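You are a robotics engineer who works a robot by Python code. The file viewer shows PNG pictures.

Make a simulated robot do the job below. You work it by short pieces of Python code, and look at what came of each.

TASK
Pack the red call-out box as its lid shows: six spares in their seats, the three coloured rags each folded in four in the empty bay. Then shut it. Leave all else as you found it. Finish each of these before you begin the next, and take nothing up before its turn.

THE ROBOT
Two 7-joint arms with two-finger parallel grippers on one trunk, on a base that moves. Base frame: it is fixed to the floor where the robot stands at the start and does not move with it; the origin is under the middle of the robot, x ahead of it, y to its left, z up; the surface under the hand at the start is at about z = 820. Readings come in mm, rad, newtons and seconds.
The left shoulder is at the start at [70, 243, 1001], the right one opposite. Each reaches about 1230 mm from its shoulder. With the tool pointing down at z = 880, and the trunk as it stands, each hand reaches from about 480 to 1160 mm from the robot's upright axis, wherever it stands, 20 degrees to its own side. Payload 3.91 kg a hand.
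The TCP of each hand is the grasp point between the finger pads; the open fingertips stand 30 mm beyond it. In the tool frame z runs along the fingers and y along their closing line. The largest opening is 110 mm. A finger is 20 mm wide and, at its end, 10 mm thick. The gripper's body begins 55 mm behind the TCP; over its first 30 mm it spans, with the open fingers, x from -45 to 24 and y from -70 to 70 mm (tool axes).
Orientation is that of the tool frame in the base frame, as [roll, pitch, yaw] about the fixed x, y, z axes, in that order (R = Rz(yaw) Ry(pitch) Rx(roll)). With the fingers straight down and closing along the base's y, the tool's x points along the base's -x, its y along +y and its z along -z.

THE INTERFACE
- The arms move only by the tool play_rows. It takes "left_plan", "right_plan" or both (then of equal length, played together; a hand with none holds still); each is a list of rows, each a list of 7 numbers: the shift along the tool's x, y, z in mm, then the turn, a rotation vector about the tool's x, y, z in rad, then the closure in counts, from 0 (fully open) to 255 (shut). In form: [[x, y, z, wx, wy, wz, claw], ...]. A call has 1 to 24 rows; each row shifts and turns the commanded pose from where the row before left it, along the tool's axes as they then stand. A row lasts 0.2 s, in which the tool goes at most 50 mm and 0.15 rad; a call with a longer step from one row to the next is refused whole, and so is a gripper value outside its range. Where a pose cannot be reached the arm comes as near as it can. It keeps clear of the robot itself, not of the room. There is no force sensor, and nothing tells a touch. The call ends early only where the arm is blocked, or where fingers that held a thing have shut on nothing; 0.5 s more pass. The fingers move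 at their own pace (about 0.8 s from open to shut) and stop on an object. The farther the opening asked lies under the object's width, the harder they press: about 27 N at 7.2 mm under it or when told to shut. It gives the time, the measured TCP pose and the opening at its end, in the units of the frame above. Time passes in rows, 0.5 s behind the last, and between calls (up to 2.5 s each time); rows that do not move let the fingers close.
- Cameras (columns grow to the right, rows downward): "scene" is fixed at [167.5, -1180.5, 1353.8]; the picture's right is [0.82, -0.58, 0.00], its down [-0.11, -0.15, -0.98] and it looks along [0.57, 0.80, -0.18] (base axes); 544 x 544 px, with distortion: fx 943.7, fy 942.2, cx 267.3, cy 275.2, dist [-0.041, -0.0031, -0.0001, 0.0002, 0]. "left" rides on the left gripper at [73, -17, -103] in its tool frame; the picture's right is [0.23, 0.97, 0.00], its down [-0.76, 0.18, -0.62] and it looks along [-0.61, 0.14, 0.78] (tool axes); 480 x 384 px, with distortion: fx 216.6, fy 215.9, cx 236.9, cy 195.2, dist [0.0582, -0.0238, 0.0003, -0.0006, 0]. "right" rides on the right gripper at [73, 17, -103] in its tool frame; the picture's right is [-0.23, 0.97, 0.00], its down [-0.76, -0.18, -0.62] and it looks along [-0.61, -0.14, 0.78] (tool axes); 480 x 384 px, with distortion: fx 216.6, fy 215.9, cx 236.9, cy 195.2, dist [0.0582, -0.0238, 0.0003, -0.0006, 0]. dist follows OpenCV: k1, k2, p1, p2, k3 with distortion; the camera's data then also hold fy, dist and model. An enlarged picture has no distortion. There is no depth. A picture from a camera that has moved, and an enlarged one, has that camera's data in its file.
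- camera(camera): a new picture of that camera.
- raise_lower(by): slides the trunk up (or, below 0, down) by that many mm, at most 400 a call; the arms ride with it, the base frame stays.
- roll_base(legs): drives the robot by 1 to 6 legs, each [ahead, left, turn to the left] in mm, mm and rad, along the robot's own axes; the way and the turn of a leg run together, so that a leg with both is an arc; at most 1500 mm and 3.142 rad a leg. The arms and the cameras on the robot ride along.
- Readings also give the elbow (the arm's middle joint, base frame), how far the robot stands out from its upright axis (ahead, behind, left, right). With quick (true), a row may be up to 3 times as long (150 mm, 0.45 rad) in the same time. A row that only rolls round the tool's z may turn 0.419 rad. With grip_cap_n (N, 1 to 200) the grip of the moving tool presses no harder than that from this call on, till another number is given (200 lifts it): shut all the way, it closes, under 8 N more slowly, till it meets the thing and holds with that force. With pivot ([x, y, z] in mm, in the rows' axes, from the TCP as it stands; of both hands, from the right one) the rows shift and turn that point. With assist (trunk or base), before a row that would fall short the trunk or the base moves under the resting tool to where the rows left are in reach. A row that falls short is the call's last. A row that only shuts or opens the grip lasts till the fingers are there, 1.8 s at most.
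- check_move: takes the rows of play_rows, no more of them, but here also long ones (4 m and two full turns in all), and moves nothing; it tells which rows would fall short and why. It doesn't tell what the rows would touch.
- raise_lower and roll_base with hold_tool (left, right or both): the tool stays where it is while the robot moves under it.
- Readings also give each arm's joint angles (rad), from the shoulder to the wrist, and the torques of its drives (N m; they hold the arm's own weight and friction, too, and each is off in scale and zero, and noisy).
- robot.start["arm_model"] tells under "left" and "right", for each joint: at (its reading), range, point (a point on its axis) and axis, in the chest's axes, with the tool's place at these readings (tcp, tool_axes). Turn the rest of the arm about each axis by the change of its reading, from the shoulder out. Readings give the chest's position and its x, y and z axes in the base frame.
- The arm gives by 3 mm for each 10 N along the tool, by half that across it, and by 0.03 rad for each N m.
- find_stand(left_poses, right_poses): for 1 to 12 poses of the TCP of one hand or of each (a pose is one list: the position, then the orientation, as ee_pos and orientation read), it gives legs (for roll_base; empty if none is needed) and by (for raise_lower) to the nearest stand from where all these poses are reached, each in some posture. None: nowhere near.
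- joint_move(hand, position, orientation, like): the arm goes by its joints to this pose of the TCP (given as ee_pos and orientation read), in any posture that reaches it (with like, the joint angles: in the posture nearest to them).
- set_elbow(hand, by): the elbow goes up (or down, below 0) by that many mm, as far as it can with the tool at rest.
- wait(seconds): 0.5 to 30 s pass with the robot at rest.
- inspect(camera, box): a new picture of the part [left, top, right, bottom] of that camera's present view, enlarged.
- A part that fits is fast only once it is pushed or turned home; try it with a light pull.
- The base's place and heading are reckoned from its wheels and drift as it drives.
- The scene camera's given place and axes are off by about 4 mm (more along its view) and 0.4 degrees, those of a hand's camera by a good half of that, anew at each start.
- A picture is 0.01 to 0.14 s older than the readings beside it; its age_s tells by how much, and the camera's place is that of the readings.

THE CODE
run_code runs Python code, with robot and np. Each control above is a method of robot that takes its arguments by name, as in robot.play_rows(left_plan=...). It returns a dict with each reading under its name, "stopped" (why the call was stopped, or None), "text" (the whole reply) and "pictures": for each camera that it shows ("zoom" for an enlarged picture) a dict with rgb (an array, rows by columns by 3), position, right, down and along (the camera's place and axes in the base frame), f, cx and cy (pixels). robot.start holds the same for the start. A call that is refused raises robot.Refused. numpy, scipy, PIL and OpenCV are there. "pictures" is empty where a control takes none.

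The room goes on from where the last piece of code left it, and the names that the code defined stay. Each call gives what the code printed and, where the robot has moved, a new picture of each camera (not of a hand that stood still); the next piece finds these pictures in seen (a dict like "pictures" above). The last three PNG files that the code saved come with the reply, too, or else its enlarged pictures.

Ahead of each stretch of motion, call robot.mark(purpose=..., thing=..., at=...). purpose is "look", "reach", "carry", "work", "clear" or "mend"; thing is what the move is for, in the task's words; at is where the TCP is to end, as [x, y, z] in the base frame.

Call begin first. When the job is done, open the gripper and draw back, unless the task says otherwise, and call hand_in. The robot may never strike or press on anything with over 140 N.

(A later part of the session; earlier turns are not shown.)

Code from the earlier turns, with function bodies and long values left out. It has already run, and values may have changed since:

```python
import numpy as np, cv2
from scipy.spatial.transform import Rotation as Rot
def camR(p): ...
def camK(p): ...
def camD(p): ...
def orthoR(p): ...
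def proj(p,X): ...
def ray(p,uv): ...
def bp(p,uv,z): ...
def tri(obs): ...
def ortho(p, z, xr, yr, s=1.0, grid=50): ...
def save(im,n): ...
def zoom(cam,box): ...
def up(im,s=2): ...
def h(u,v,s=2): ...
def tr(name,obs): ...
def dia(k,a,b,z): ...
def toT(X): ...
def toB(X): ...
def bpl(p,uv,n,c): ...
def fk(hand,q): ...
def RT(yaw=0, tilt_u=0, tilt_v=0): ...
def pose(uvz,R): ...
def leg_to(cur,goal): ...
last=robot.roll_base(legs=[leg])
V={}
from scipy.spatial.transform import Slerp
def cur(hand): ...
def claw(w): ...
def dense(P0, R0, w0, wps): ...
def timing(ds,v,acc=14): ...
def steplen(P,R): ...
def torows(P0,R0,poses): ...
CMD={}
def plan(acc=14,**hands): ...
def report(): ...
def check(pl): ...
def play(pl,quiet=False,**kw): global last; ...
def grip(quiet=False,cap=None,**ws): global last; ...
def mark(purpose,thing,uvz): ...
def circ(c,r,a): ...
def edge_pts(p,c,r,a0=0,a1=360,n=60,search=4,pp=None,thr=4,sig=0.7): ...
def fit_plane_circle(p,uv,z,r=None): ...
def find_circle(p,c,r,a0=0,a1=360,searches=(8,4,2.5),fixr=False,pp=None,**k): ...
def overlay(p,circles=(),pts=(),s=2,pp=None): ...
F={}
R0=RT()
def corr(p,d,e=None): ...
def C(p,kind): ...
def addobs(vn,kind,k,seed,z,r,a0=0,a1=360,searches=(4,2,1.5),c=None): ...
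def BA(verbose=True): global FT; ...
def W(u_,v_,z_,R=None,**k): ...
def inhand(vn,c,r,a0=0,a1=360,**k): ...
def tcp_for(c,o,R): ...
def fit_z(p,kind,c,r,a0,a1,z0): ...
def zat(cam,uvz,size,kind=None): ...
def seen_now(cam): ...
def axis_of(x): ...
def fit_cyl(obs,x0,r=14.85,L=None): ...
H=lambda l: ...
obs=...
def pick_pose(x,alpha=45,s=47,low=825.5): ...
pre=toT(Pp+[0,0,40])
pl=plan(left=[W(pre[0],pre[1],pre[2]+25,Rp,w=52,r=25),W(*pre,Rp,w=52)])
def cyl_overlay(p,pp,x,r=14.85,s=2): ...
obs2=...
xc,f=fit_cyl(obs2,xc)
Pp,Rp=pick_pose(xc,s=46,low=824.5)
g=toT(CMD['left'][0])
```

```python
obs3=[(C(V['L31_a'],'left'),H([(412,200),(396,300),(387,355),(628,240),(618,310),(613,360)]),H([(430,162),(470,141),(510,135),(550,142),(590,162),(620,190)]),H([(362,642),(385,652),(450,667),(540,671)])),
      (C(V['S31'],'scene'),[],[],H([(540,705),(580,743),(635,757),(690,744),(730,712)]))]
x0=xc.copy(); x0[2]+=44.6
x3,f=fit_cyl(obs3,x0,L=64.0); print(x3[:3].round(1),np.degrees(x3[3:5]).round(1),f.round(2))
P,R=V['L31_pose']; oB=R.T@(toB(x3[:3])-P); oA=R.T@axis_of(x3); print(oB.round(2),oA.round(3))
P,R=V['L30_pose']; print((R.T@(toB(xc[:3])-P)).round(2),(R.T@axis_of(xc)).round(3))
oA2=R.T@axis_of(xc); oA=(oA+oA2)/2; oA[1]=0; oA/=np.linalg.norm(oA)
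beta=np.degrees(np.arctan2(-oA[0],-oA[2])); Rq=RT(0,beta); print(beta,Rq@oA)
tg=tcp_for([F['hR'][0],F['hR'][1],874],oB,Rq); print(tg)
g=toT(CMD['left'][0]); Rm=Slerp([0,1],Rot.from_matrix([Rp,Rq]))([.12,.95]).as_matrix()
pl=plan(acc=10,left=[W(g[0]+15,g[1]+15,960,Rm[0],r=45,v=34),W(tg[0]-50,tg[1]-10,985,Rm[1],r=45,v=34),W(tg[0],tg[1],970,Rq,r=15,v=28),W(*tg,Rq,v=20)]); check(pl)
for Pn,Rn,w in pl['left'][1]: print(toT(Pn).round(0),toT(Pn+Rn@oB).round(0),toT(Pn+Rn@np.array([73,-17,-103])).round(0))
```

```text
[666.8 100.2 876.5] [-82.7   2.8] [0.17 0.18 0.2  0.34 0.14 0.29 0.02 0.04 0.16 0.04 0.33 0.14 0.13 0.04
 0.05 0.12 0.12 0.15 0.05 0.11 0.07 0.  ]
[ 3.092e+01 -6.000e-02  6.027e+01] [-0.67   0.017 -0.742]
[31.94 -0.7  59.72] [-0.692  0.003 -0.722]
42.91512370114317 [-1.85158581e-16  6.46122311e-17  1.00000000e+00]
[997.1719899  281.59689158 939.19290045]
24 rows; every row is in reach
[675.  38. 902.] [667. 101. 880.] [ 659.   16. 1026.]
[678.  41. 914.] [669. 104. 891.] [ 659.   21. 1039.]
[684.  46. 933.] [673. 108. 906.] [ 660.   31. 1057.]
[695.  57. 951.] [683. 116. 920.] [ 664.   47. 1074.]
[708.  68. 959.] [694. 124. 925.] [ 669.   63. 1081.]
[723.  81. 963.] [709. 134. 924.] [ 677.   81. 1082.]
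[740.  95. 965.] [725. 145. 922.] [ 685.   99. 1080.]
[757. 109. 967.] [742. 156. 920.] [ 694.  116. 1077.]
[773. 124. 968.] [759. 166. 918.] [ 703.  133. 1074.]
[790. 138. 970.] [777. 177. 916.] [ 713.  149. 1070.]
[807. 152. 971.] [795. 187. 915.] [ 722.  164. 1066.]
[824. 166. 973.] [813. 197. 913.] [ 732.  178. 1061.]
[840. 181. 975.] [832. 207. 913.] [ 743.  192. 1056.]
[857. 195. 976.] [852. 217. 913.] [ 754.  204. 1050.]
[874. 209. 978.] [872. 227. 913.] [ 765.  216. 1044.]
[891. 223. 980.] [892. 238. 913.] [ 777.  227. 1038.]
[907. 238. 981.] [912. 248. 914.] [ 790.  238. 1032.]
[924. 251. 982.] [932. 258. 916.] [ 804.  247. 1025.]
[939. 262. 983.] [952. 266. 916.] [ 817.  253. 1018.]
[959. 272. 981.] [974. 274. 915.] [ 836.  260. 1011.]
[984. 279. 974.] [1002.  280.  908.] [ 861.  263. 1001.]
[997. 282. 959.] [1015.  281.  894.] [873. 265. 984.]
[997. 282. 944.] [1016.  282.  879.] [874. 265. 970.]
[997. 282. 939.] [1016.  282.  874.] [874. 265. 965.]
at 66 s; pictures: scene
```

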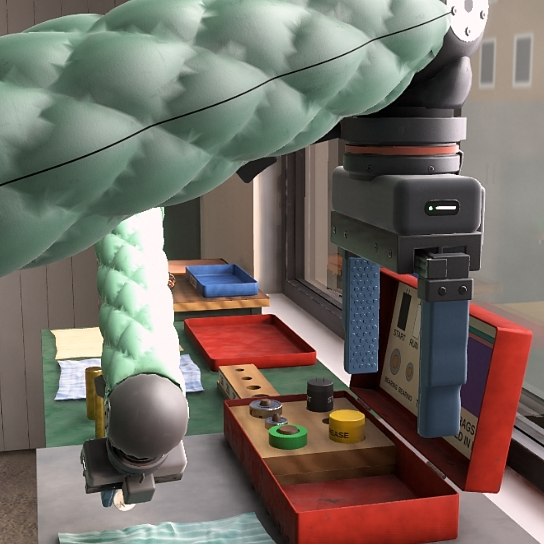

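```python
mark('carry','RUN capacitor',[tg[0],tg[1],tg[2]-35])
play(pl)
V['L32_a']=zat('left',[1015,281,895],170); V['L32_pose']=cur('left')
V['S32']=zoom('scene',[285,350,380,445])
P,R=cur('left'); B=toT(P+R@oB); a=toT(R@oA); x4=np.r_[B,np.arctan2(a[1],a[0]),np.arcsin(a[2]),64]; print(B,a)
def both(vn,kind,x):
    p=V[vn]; pp=C(p,kind); im=cyl_overlay(p,pp,x)
    for q in (proj(pp,circ(F['hR'][:3],F['hR'][3],np.linspace(0,6.28,60)))+.5)*2-.5: cv2.circle(im,(int(round(q[0])),int(round(q[1]))),1,(0,255,255),-1)
    return im
save(both('L32_a','left',x4),'a.png'); save(both('S32','scene',x4),'b.png')
```

```text
left T [997.2 282.  938.5] w 28.5  err [ 0.   0.4 -0.7] rot [ 0.004 -0.002 -0.003] q [2.14, 0.99, -2.13, 1.95, 1.15, -0.97, 1.12]
right T [ 782.2 -548.9 1214.1] w 110.0  q [2.78, 1.08, -2.33, 1.73, -1.04, 1.85, -2.62]
[1015.70496966  282.14471554  873.34428308] [-0.00200993 -0.00408218  0.99998965]
at 71 s; pictures: scene, left, a.png, b.png
```

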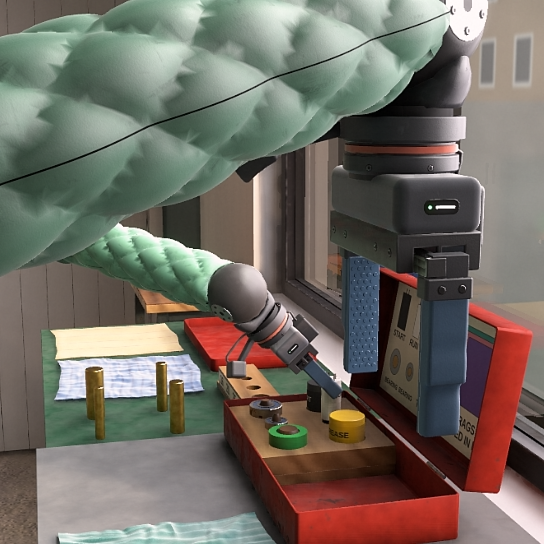

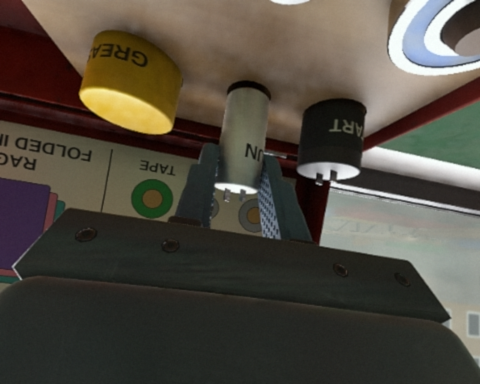

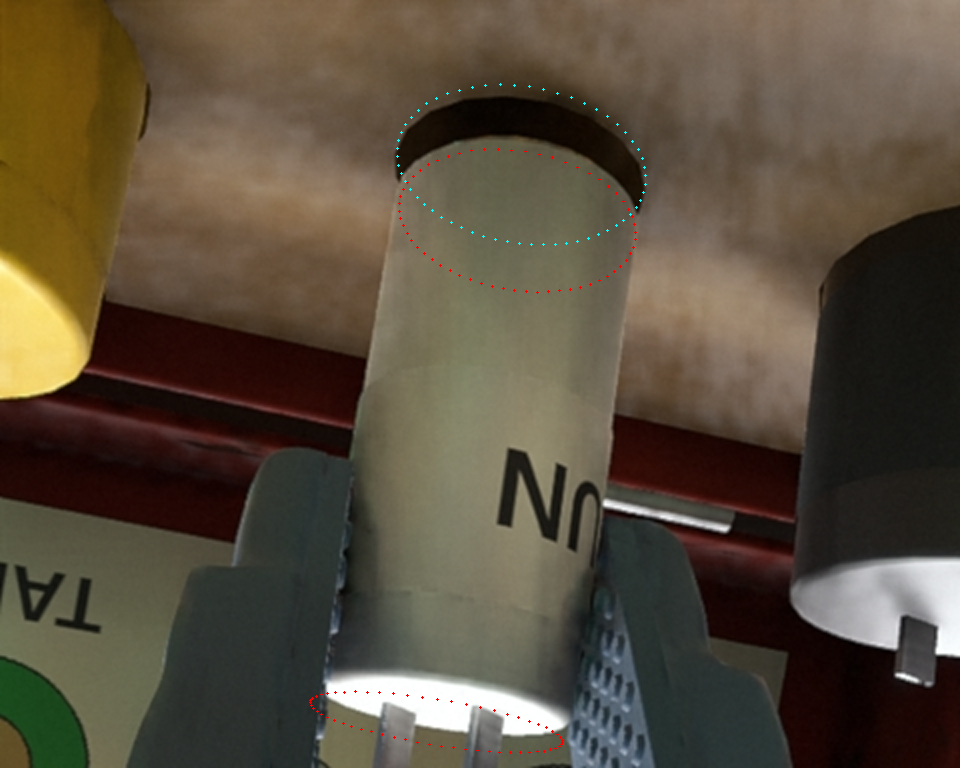

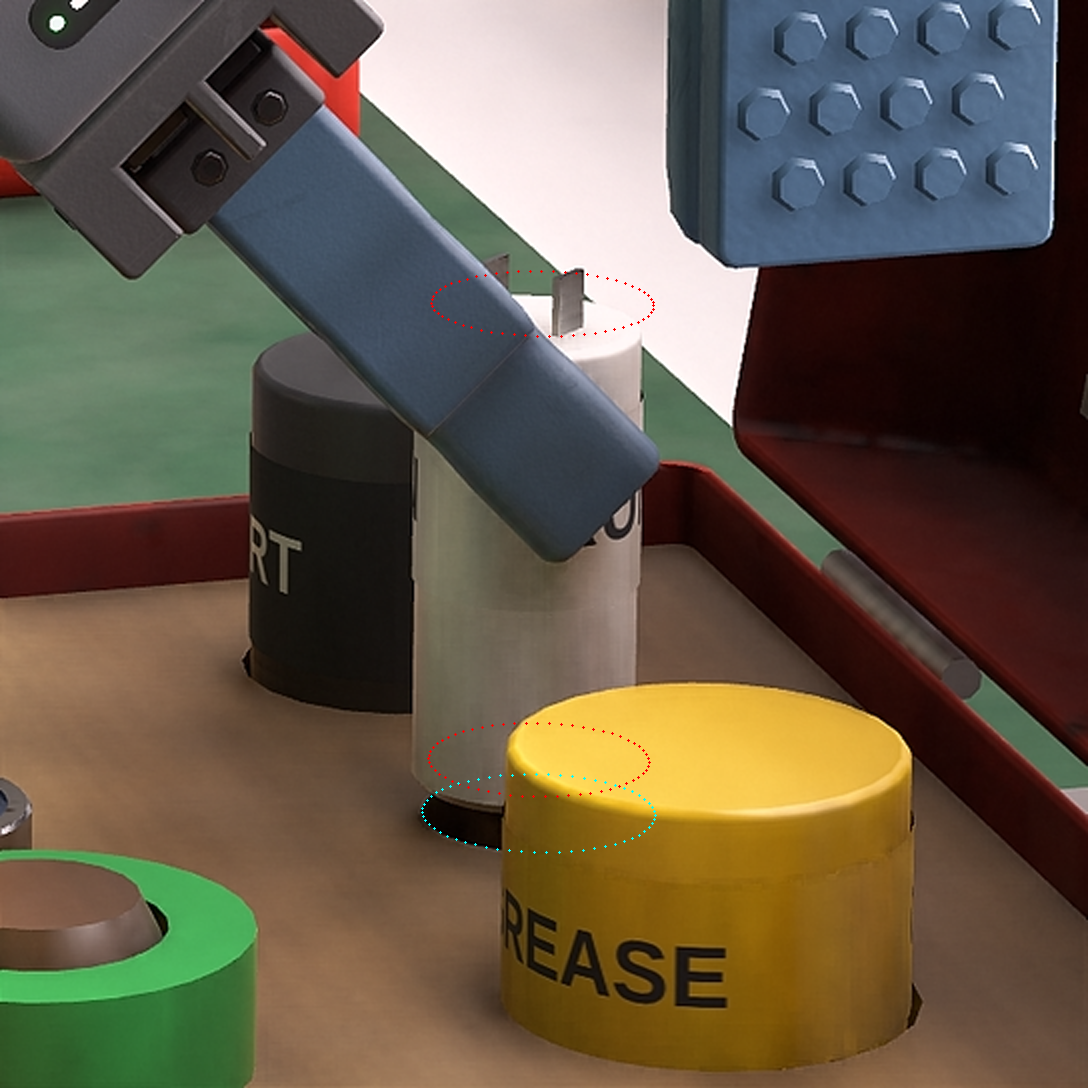

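```python
g=toT(CMD['left'][0])
mark('carry','RUN capacitor',[g[0]+2,g[1],g[2]-31])
play(plan(acc=3,left=[W(g[0]+2.0,g[1],g[2]-.8,Rq,v=2),W(g[0]+2.0,g[1],g[2]-8,Rq,v=3),W(g[0]+2.0,g[1],g[2]-31,Rq,v=8)]))
V['L33_a']=zat('left',[1015,281,880],170); V['L33_pose']=cur('left')
V['S33']=zoom('scene',[285,350,380,445])
save(up(V['L33_a']['rgb']),'a.png'); save(up(V['S33']['rgb']),'b.png')
```

```text
left T [999.9 282.  908. ] w 28.5  err [ 0.7  0.4 -0.2] rot [ 0.004 -0.002 -0.003] q [2.1, 0.99, -2.14, 1.95, 1.1, -0.94, 1.16]
right T [ 782.3 -548.9 1214. ] w 110.0  q [2.78, 1.08, -2.33, 1.73, -1.04, 1.85, -2.62]
at 73 s; pictures: scene, left, a.png, b.png
```

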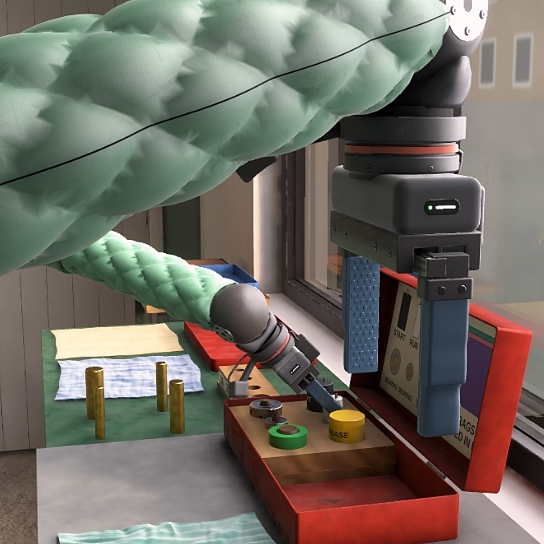

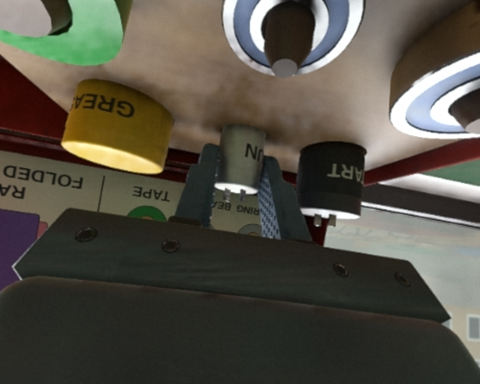

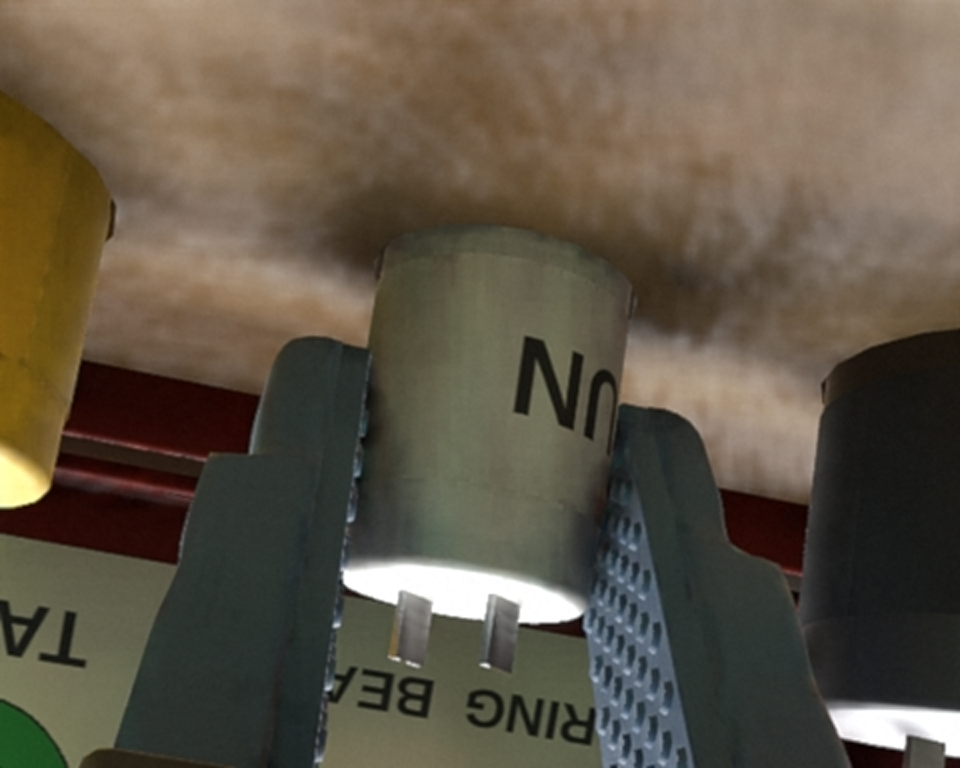

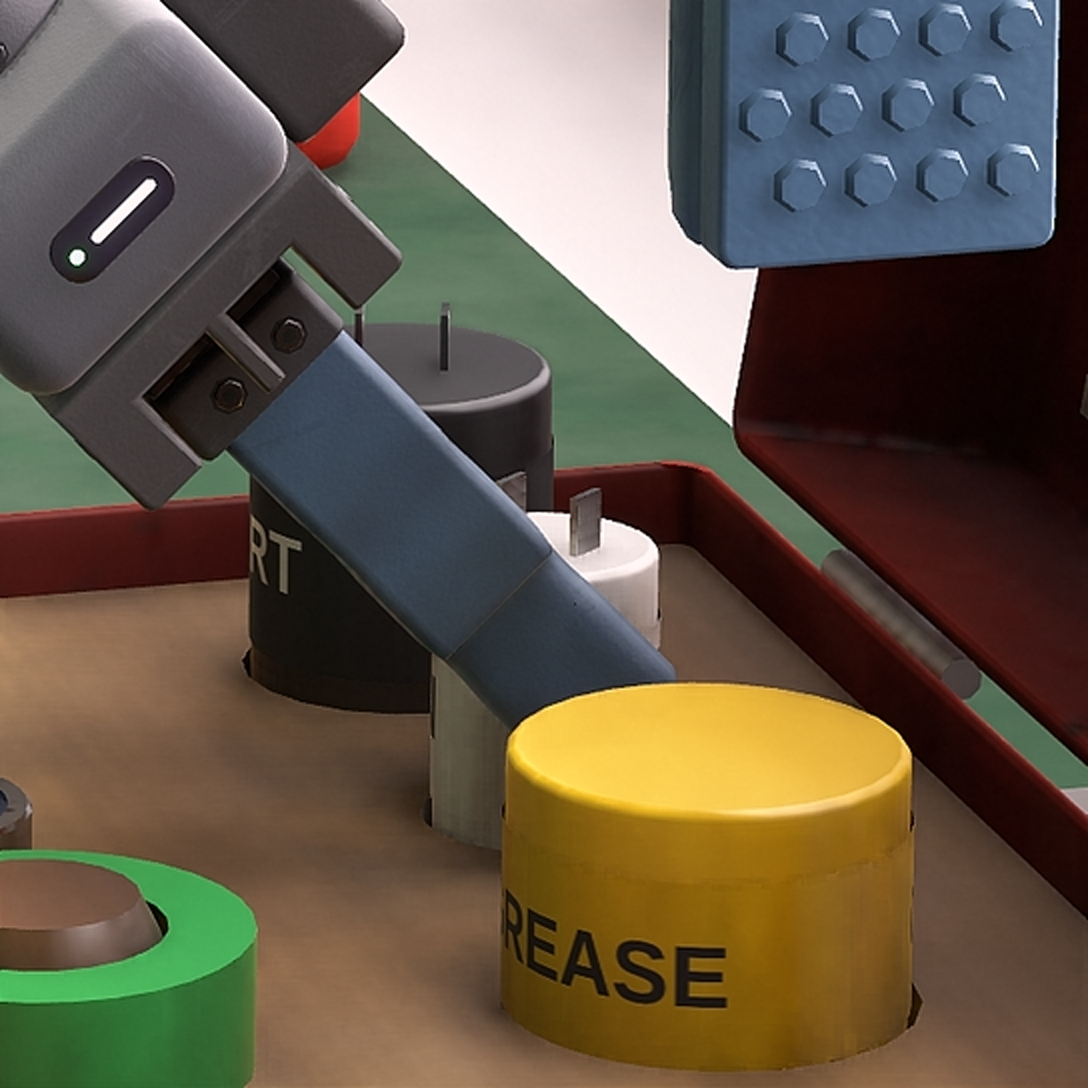

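```python
g=toT(CMD['left'][0])
mark('clear','RUN capacitor',[g[0]-70,g[1]-30,990]); grip(left=39,quiet=True)
play(plan(left=[W(g[0]-25,g[1],g[2]+40,Rq,r=25),W(g[0]-70,g[1]-30,990,RT(0,25),w=36)]))
V['S34']=zoom('scene',[240,365,380,505]); save(up(V['S34']['rgb']),'a.png')
V['L34_full']=seen_now('left'); V['L34_pose']=cur('left')
print(toT(bp(V['R1_full'],[(0,138),(85,235)],818)).round(0))
mark('reach','teal rag',[g[0]-135,g[1]-60,990])
last=robot.roll_base(legs=[[-65.,-30.,0.]]); CMD.clear(); report(); print(last['robot x, y, heading'])
```

```text
left T [929.5 251.5 989.8] w 35.5  err [ 0.4 -0.1 -0.2] rot [ 0.001  0.001 -0.003] q [2.23, 0.96, -2.08, 1.96, 1.57, -1.22, 0.97]
right T [ 782.3 -549.2 1213.8] w 110.0  q [2.78, 1.09, -2.33, 1.73, -1.04, 1.85, -2.62]
[[  799. -1127.   818.]
 [ 1146. -1157.   818.]]
left T [865.6 222.  988.4] w 35.5  q [2.23, 0.96, -2.08, 1.96, 1.57, -1.22, 0.97]
right T [ 718.6 -578.9 1213.1] w 110.0  q [2.78, 1.08, -2.33, 1.73, -1.04, 1.85, -2.62]
[52.5, -105.8, -0.372]
at 77 s; pictures: scene, right, left, a.png
```

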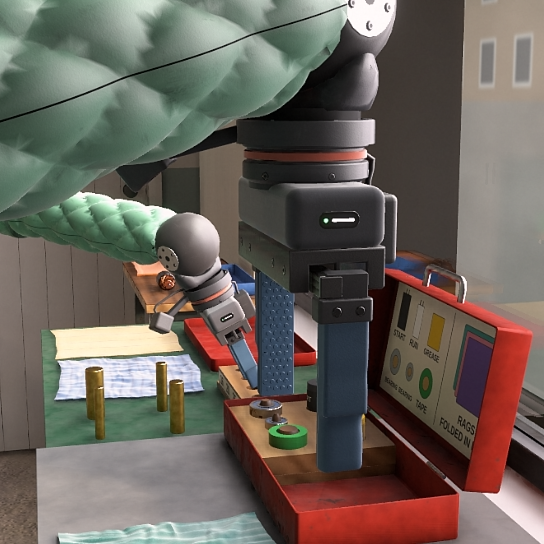

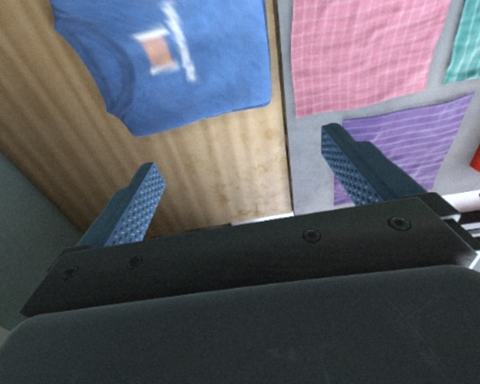

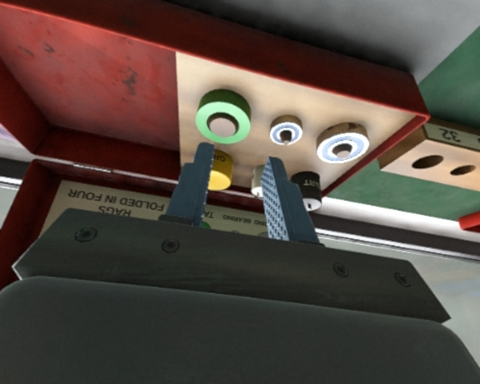

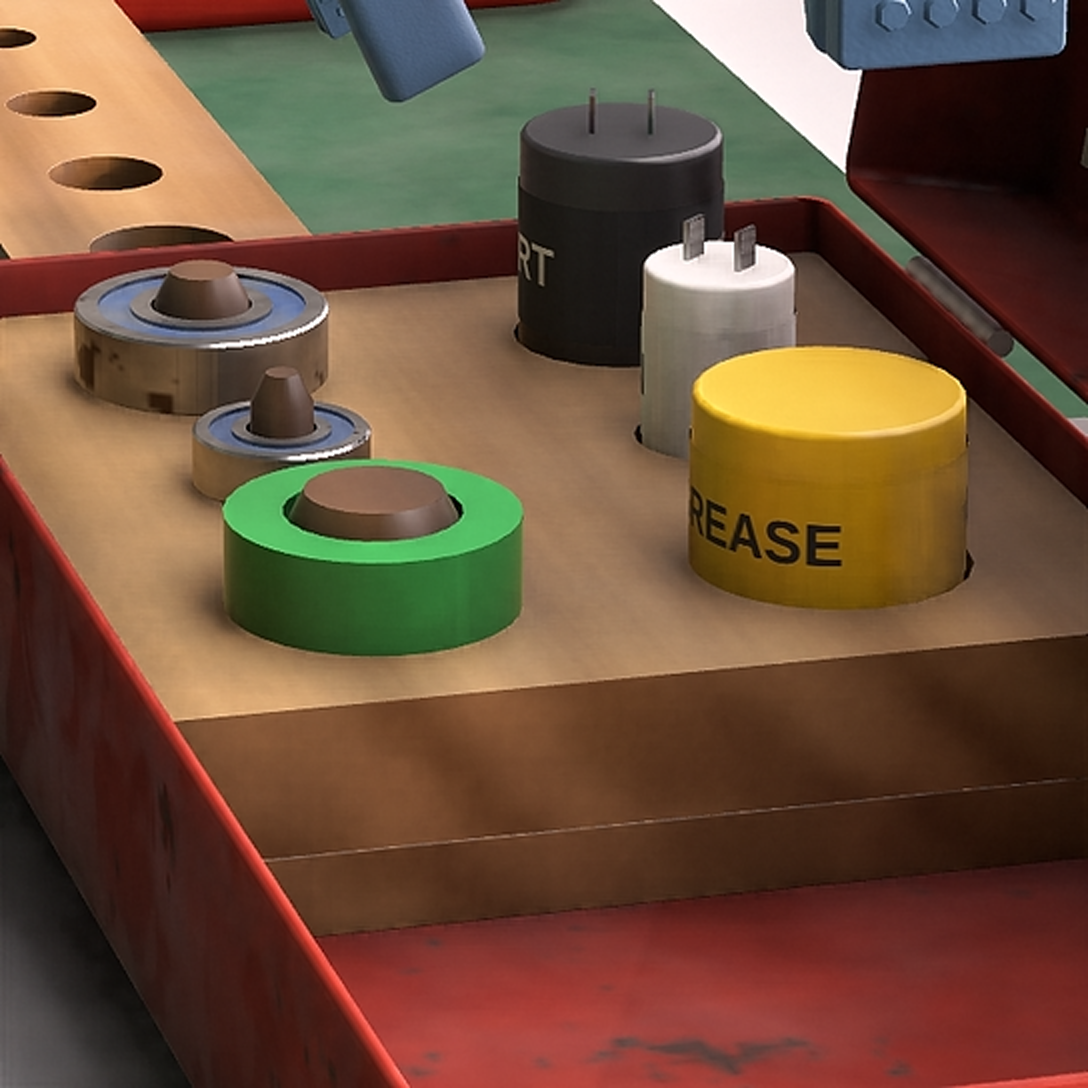

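```python
p=seen['left']; pp=C(p,'left')
z_=zoom('left',[185,85,385,245]); pz=C(z_,'left')
for k in ['pT','pS','pB']:
    c,r,e,uv=find_circle(z_,F[k][:3],F[k][3],pp=pz,fixr=True,searches=(6,3,2)); print(k,(c-F[k][:3]).round(1),round(e,2))
pl=plan(left=[W(832,90,960,R0,w=34)],right=[W(615,-90,1075,R0,w=34)]); check(pl)
mark('reach','teal rag',[832,72,849])
play(pl); print(toT(last['left_elbow']).round(0),toT(last['right_elbow']).round(0))
V['R35_full']=seen_now('right'); V['L35_full']=seen_now('left')
save(ortho(V['R35_full'],820,(400,1000),(-750,50),1.2),'a.png')
```

```text
pT [ 0.5 -0.4  0. ] 0.08
pS [ 0.4 -0.2  0. ] 0.09
pB [ 0.2 -0.3  0. ] 0.07
16 rows; every row is in reach
left T [830.5  90.1 960.9] w 35.5  err [-1.5  0.1  0.9] rot [ 0.002 -0.002  0.002] q [2.15, 0.71, -2.02, 1.86, 1.96, -1.41, 1.02]
right T [ 612.5  -89.2 1077.8] w 35.0  err [-2.5  0.8  2.8] rot [-0.002 -0.004  0.   ] q [2.5, 0.52, -1.98, 2.14, -0.84, 1.3, -1.8]
[ 531.  493. 1224.] [ 462. -558. 1381.]
at 82 s; pictures: scene, right, left, a.png
```

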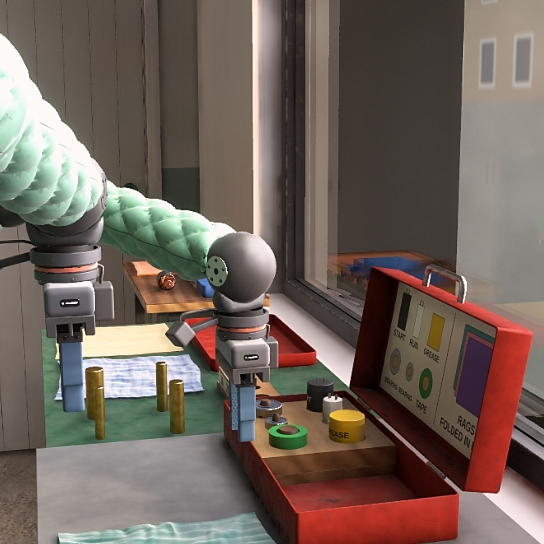

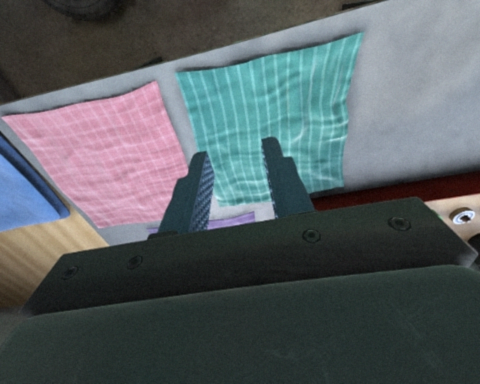

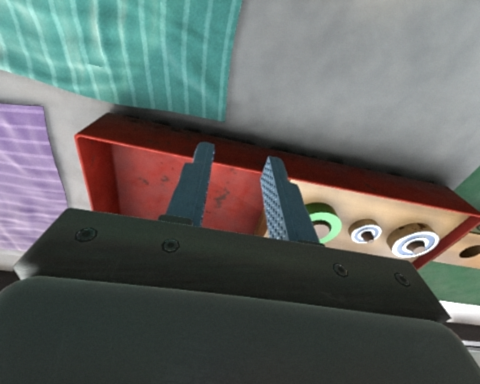

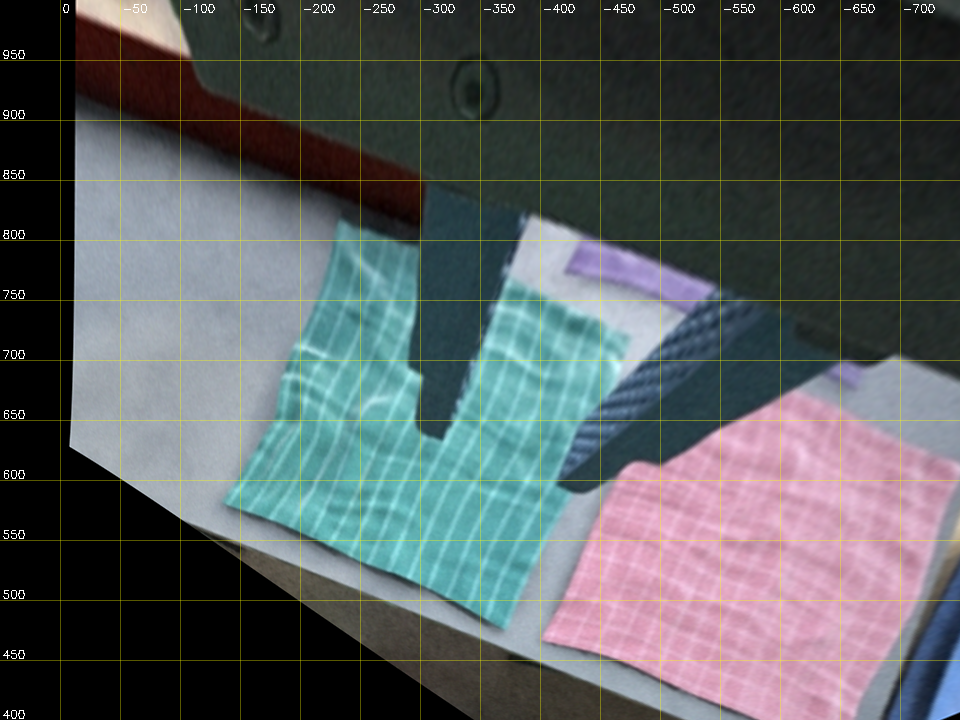

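```python
CMD.clear()
def orthoT(p,kind,z,ur,vr,s=2.0,grid=20):
    pp=C(p,kind); Wd=int((vr[1]-vr[0])*s);Hh=int((ur[1]-ur[0])*s)
    jj,ii=np.meshgrid(np.arange(Wd),np.arange(Hh))
    X=toB(np.stack([ur[1]-ii/s,vr[1]-jj/s,np.full(ii.shape,z)],-1).reshape(-1,3))
    uv=proj(pp,X).reshape(Hh,Wd,2).astype(np.float32)
    im=cv2.remap(np.ascontiguousarray(p['rgb']),uv[...,0],uv[...,1],cv2.INTER_CUBIC); ov=im.copy()
    us=np.arange(np.ceil(ur[0]/grid)*grid,ur[1],grid); vs=np.arange(np.ceil(vr[0]/grid)*grid,vr[1],grid)
    for x in us: i=int(round((ur[1]-x)*s)); cv2.line(ov,(0,i),(Wd,i),(255,255,0),1)
    for y in vs: j=int(round((vr[1]-y)*s)); cv2.line(ov,(j,0),(j,Hh),(255,255,0),1)
    im=cv2.addWeighted(ov,.22,im,.78,0)
    for x in us: cv2.putText(im,str(int(x)),(2,int(round((ur[1]-x)*s))+4),0,.38,(255,255,255),1)
    for y in vs: cv2.putText(im,str(int(y)),(int(round((vr[1]-y)*s))-12,12),0,.38,(255,255,255),1)
    return im
V['R35_a']=zoom('right',[150,15,400,215]); V['R35_b']=zoom('right',[0,60,230,244]); V['L35_a']=zoom('left',[60,0,280,176])
save(orthoT(V['R35_a'],'right',821,(560,890),(-230,130),2.5),'a.png')
save(orthoT(V['R35_b'],'right',821,(550,890),(-530,-170),2.5),'b.png')
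save(orthoT(V['L35_a'],'left',821,(730,900),(-130,130),3),'c.png')
```

```text
at 82 s; pictures: a.png, b.png, c.png
```

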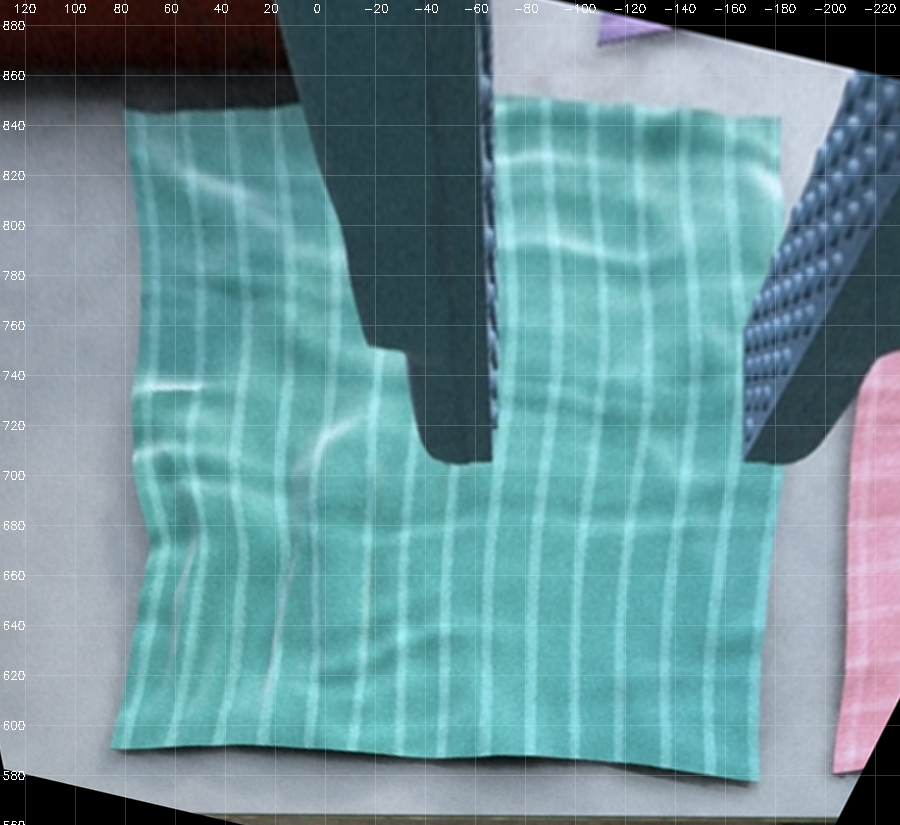

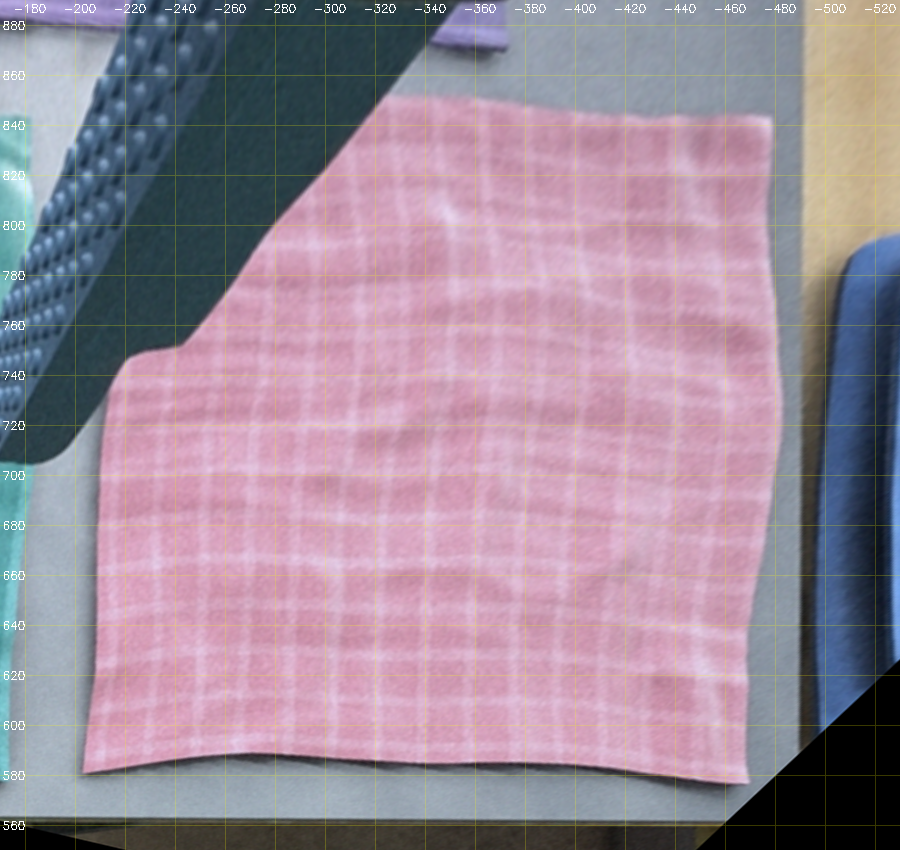

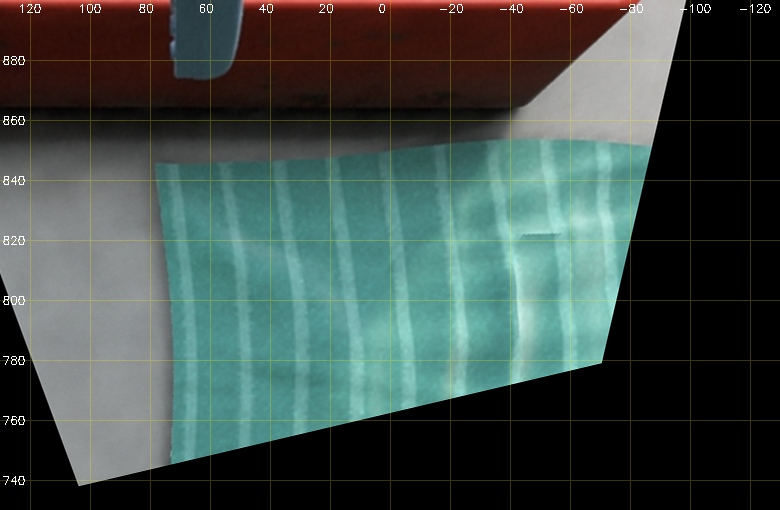

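```python
pl=plan(left=[W(831,62,900,R0,w=30,r=30),W(831,58,868,R0,r=5),W(831,58,848.5,R0,v=10)],
        right=[W(605,58,915,R0,w=30,r=30),W(605,64,868,R0,r=5),W(605,64,848.5,R0,v=10)]); check(pl)
mark('reach','teal rag',[831,58,848.5])
play(pl); print(toT(last['left_elbow']).round(0),toT(last['right_elbow']).round(0))
def tips(tag,box=[165,100,315,220]):
    V['L'+tag]=zoom('left',box); V['R'+tag]=zoom('right',box)
    save(np.hstack([up(V['L'+tag]['rgb'],1.5),up(V['R'+tag]['rgb'],1.5)]),'a.png')
tips('36')
V['S36']=zoom('scene',[20,424,300,544]); save(up(V['S36']['rgb']),'b.png')
```

```text
11 rows; every row is in reach
left T [830.8  57.  851.4] w 29.5  err [-0.2 -1.   2.9] rot [-0.002 -0.002  0.002] q [2.03, 0.65, -2.07, 1.88, 1.86, -1.27, 1.1]
right T [604.5  65.  851.6] w 30.5  err [-0.5  1.   3.1] rot [-0.002  0.005  0.002] q [2.27, 0.11, -2.1, 2.1, -1.07, 0.92, -1.52]
[ 572.  466. 1186.] [ 585. -345. 1335.]
at 85 s; pictures: scene, right, left, a.png, b.png
```

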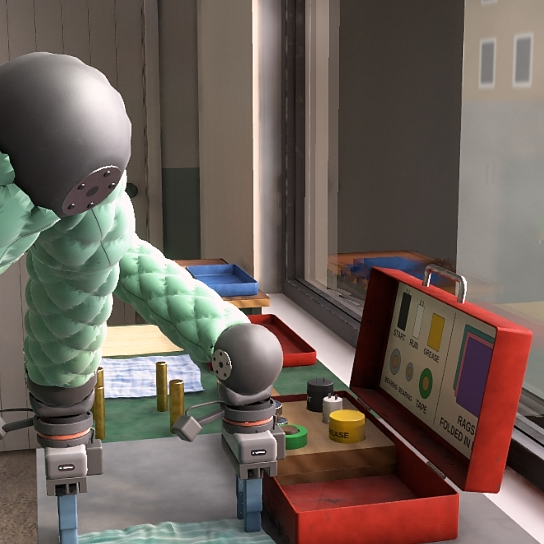

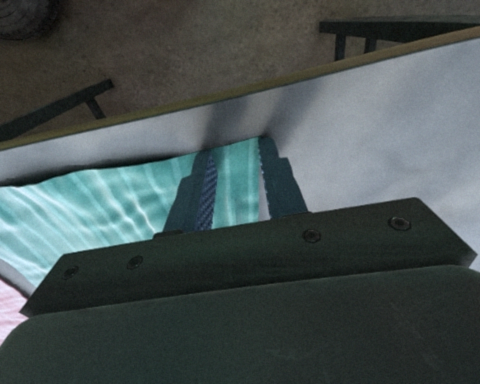

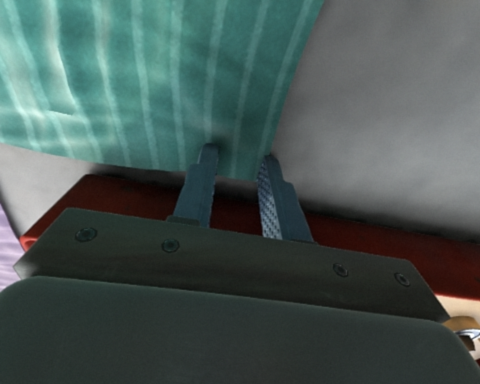

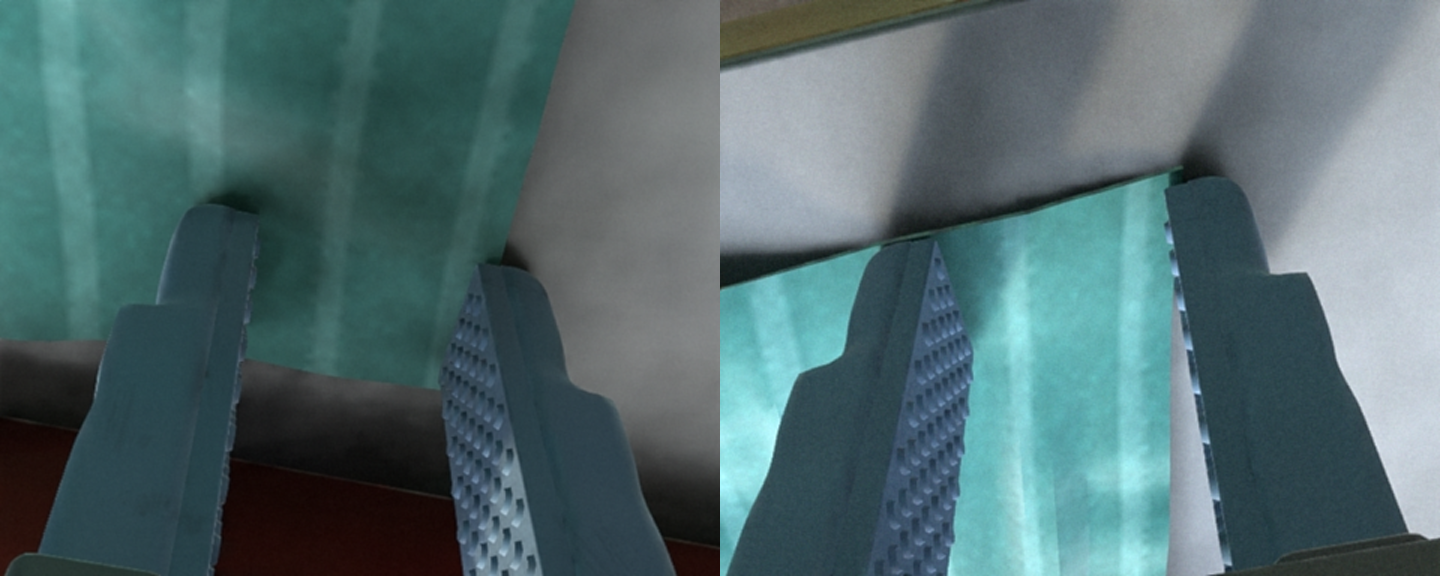

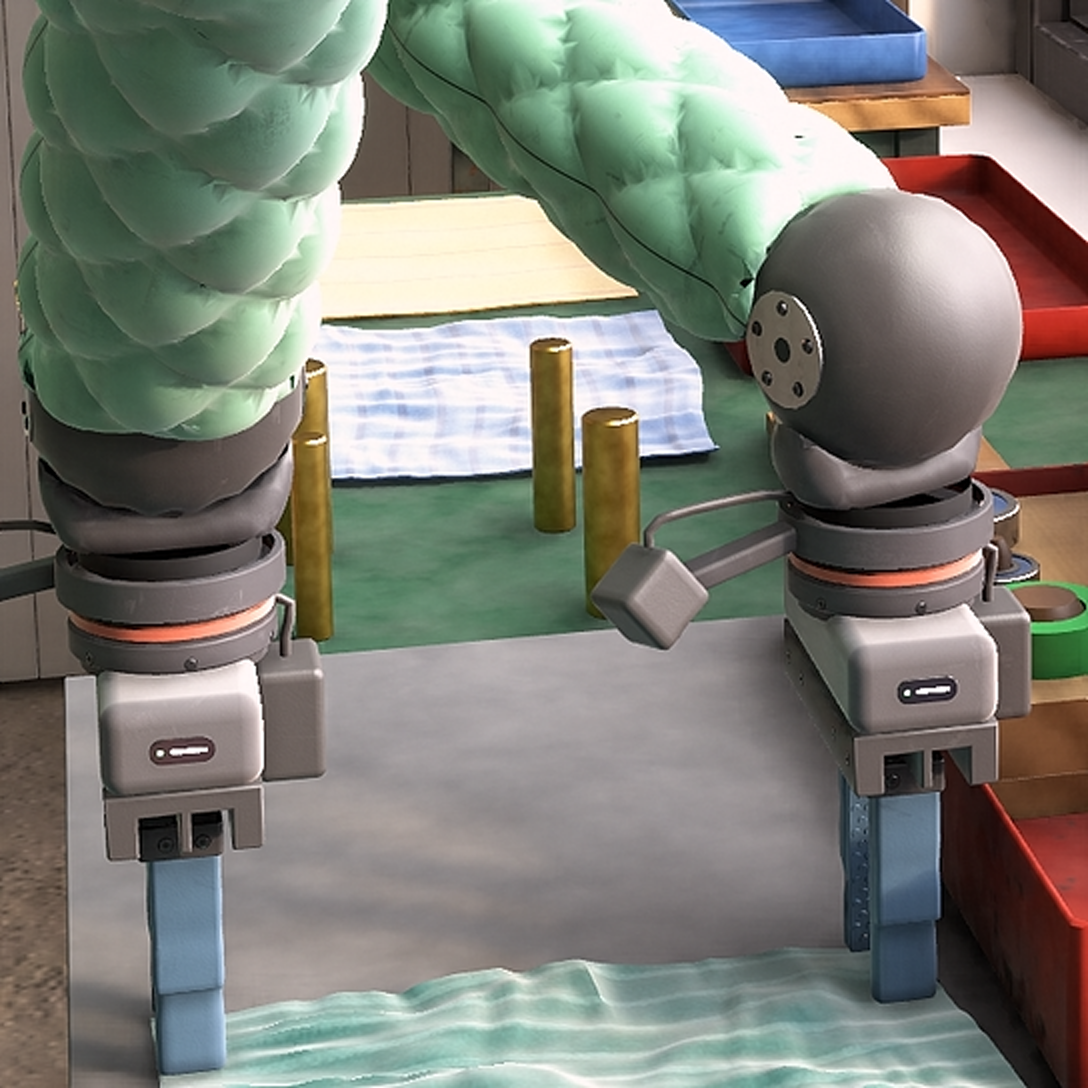

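```python
mark('work','teal rag',[831,58,851])
grip(left=0,right=0,cap=25)
tips('37')
V['S37']=zoom('scene',[20,424,300,544]); save(up(V['S37']['rgb']),'b.png')
```

```text
left T [830.8  57.1 851.4] w 2.8  err [-0.2 -0.9  2.9] rot [-0.006 -0.004  0.002] q [2.03, 0.65, -2.07, 1.88, 1.85, -1.26, 1.1]
right T [604.6  64.4 851.8] w 4.0  err [-0.4  0.4  3.3] rot [ 0.006 -0.002  0.003] q [2.27, 0.11, -2.1, 2.11, -1.08, 0.91, -1.52]
at 90 s; pictures: scene, right, left, a.png, b.png
```

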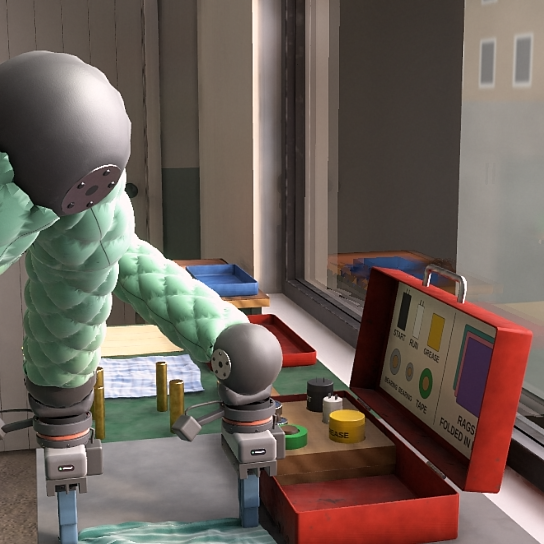

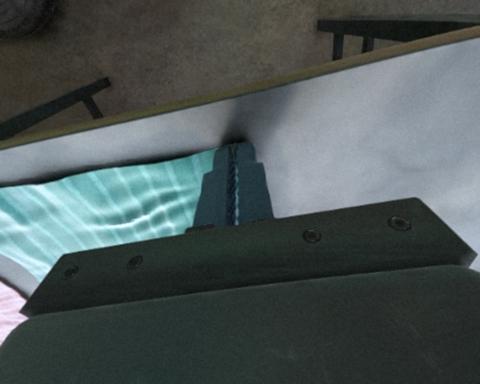

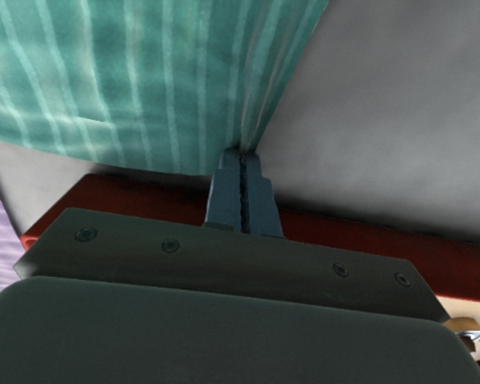

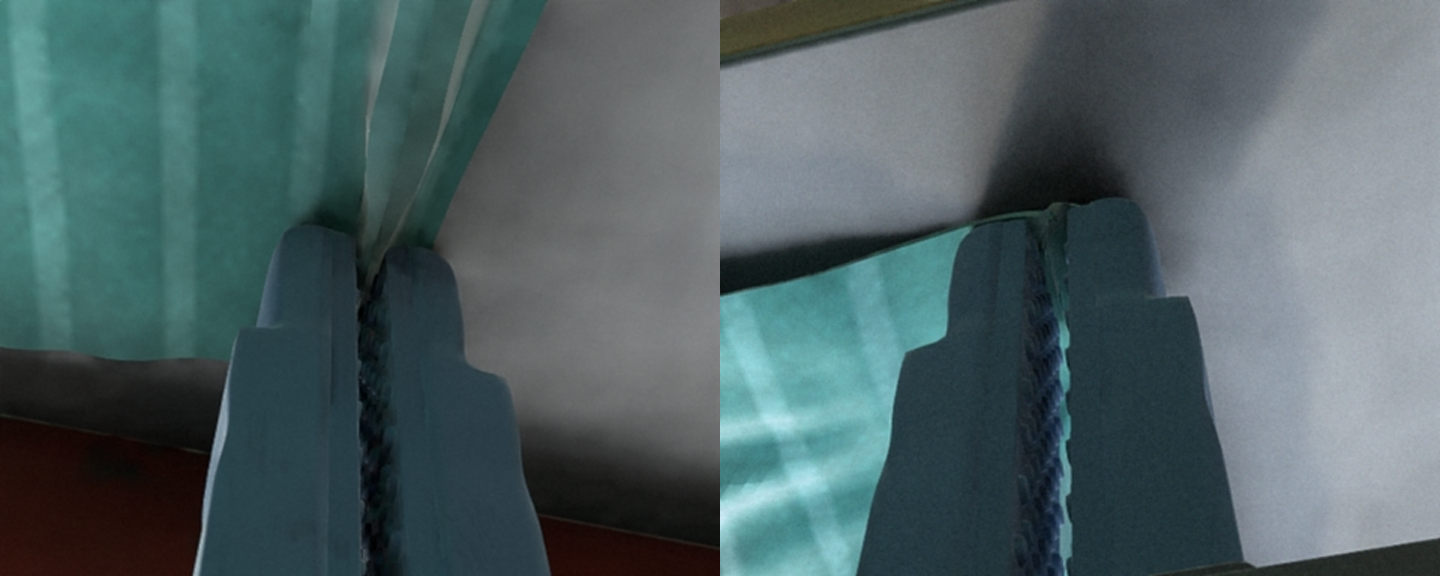

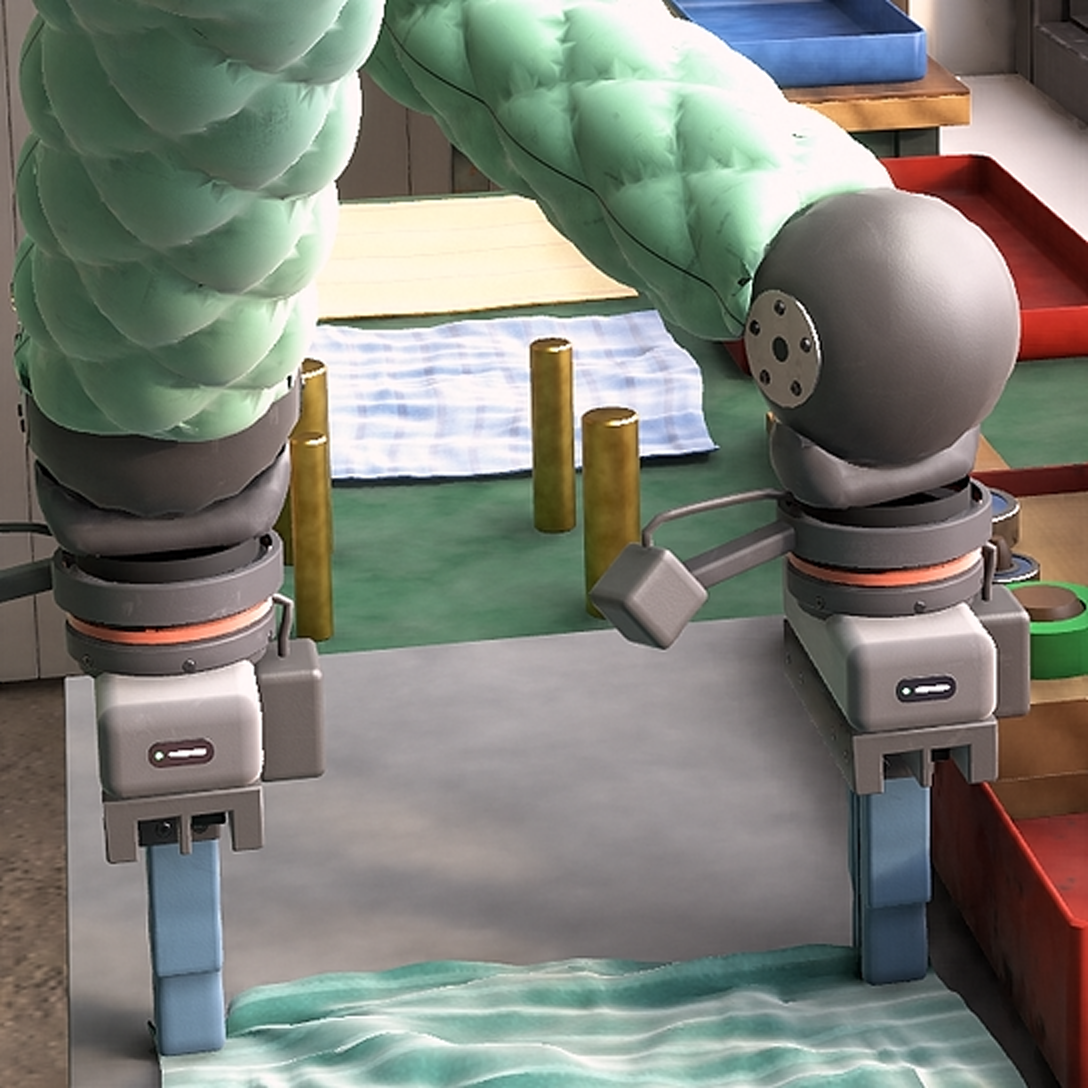

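```python
ZC=851.5
def arc(u0,u1,v0,pts,R=R0,vv=22):
    n=len(pts); return [W(u0+(u1-u0)*(i+1)/n,v0+dv,ZC+dz,R,r=30,v=vv) for i,(dv,dz) in enumerate(pts)]
pts=[(-8,28),(-62,88),(-112,100)]
pl=plan(acc=8,left=arc(831,829,58,pts),right=arc(605,600,64,pts)); check(pl)
mark('work','teal rag',[829,-54,951])
play(pl)
V['L38']=seen_now('left');V['R38']=seen_now('right')
V['S38']=zoom('scene',[20,364,340,544]); save(up(V['S38']['rgb']),'b.png')
save(np.hstack([up(zoom('left',[60,0,360,240])['rgb'],1.5),up(zoom('right',[60,40,360,280])['rgb'],1.5)]),'a.png')
```

```text
11 rows; every row is in reach
left T [828.6 -54.7 952.2] w 2.5  err [-0.4 -0.7  0.7] rot [-0.004 -0.     0.002] q [2.1, 0.48, -1.96, 1.79, 2.0, -1.35, 1.17]
right T [600.2 -48.2 951.3] w 2.8  err [ 0.2 -0.2 -0.2] rot [0.006 0.    0.003] q [2.4, 0.39, -2.08, 2.22, -0.98, 1.06, -1.66]
at 93 s; pictures: scene, right, left, b.png, a.png
```

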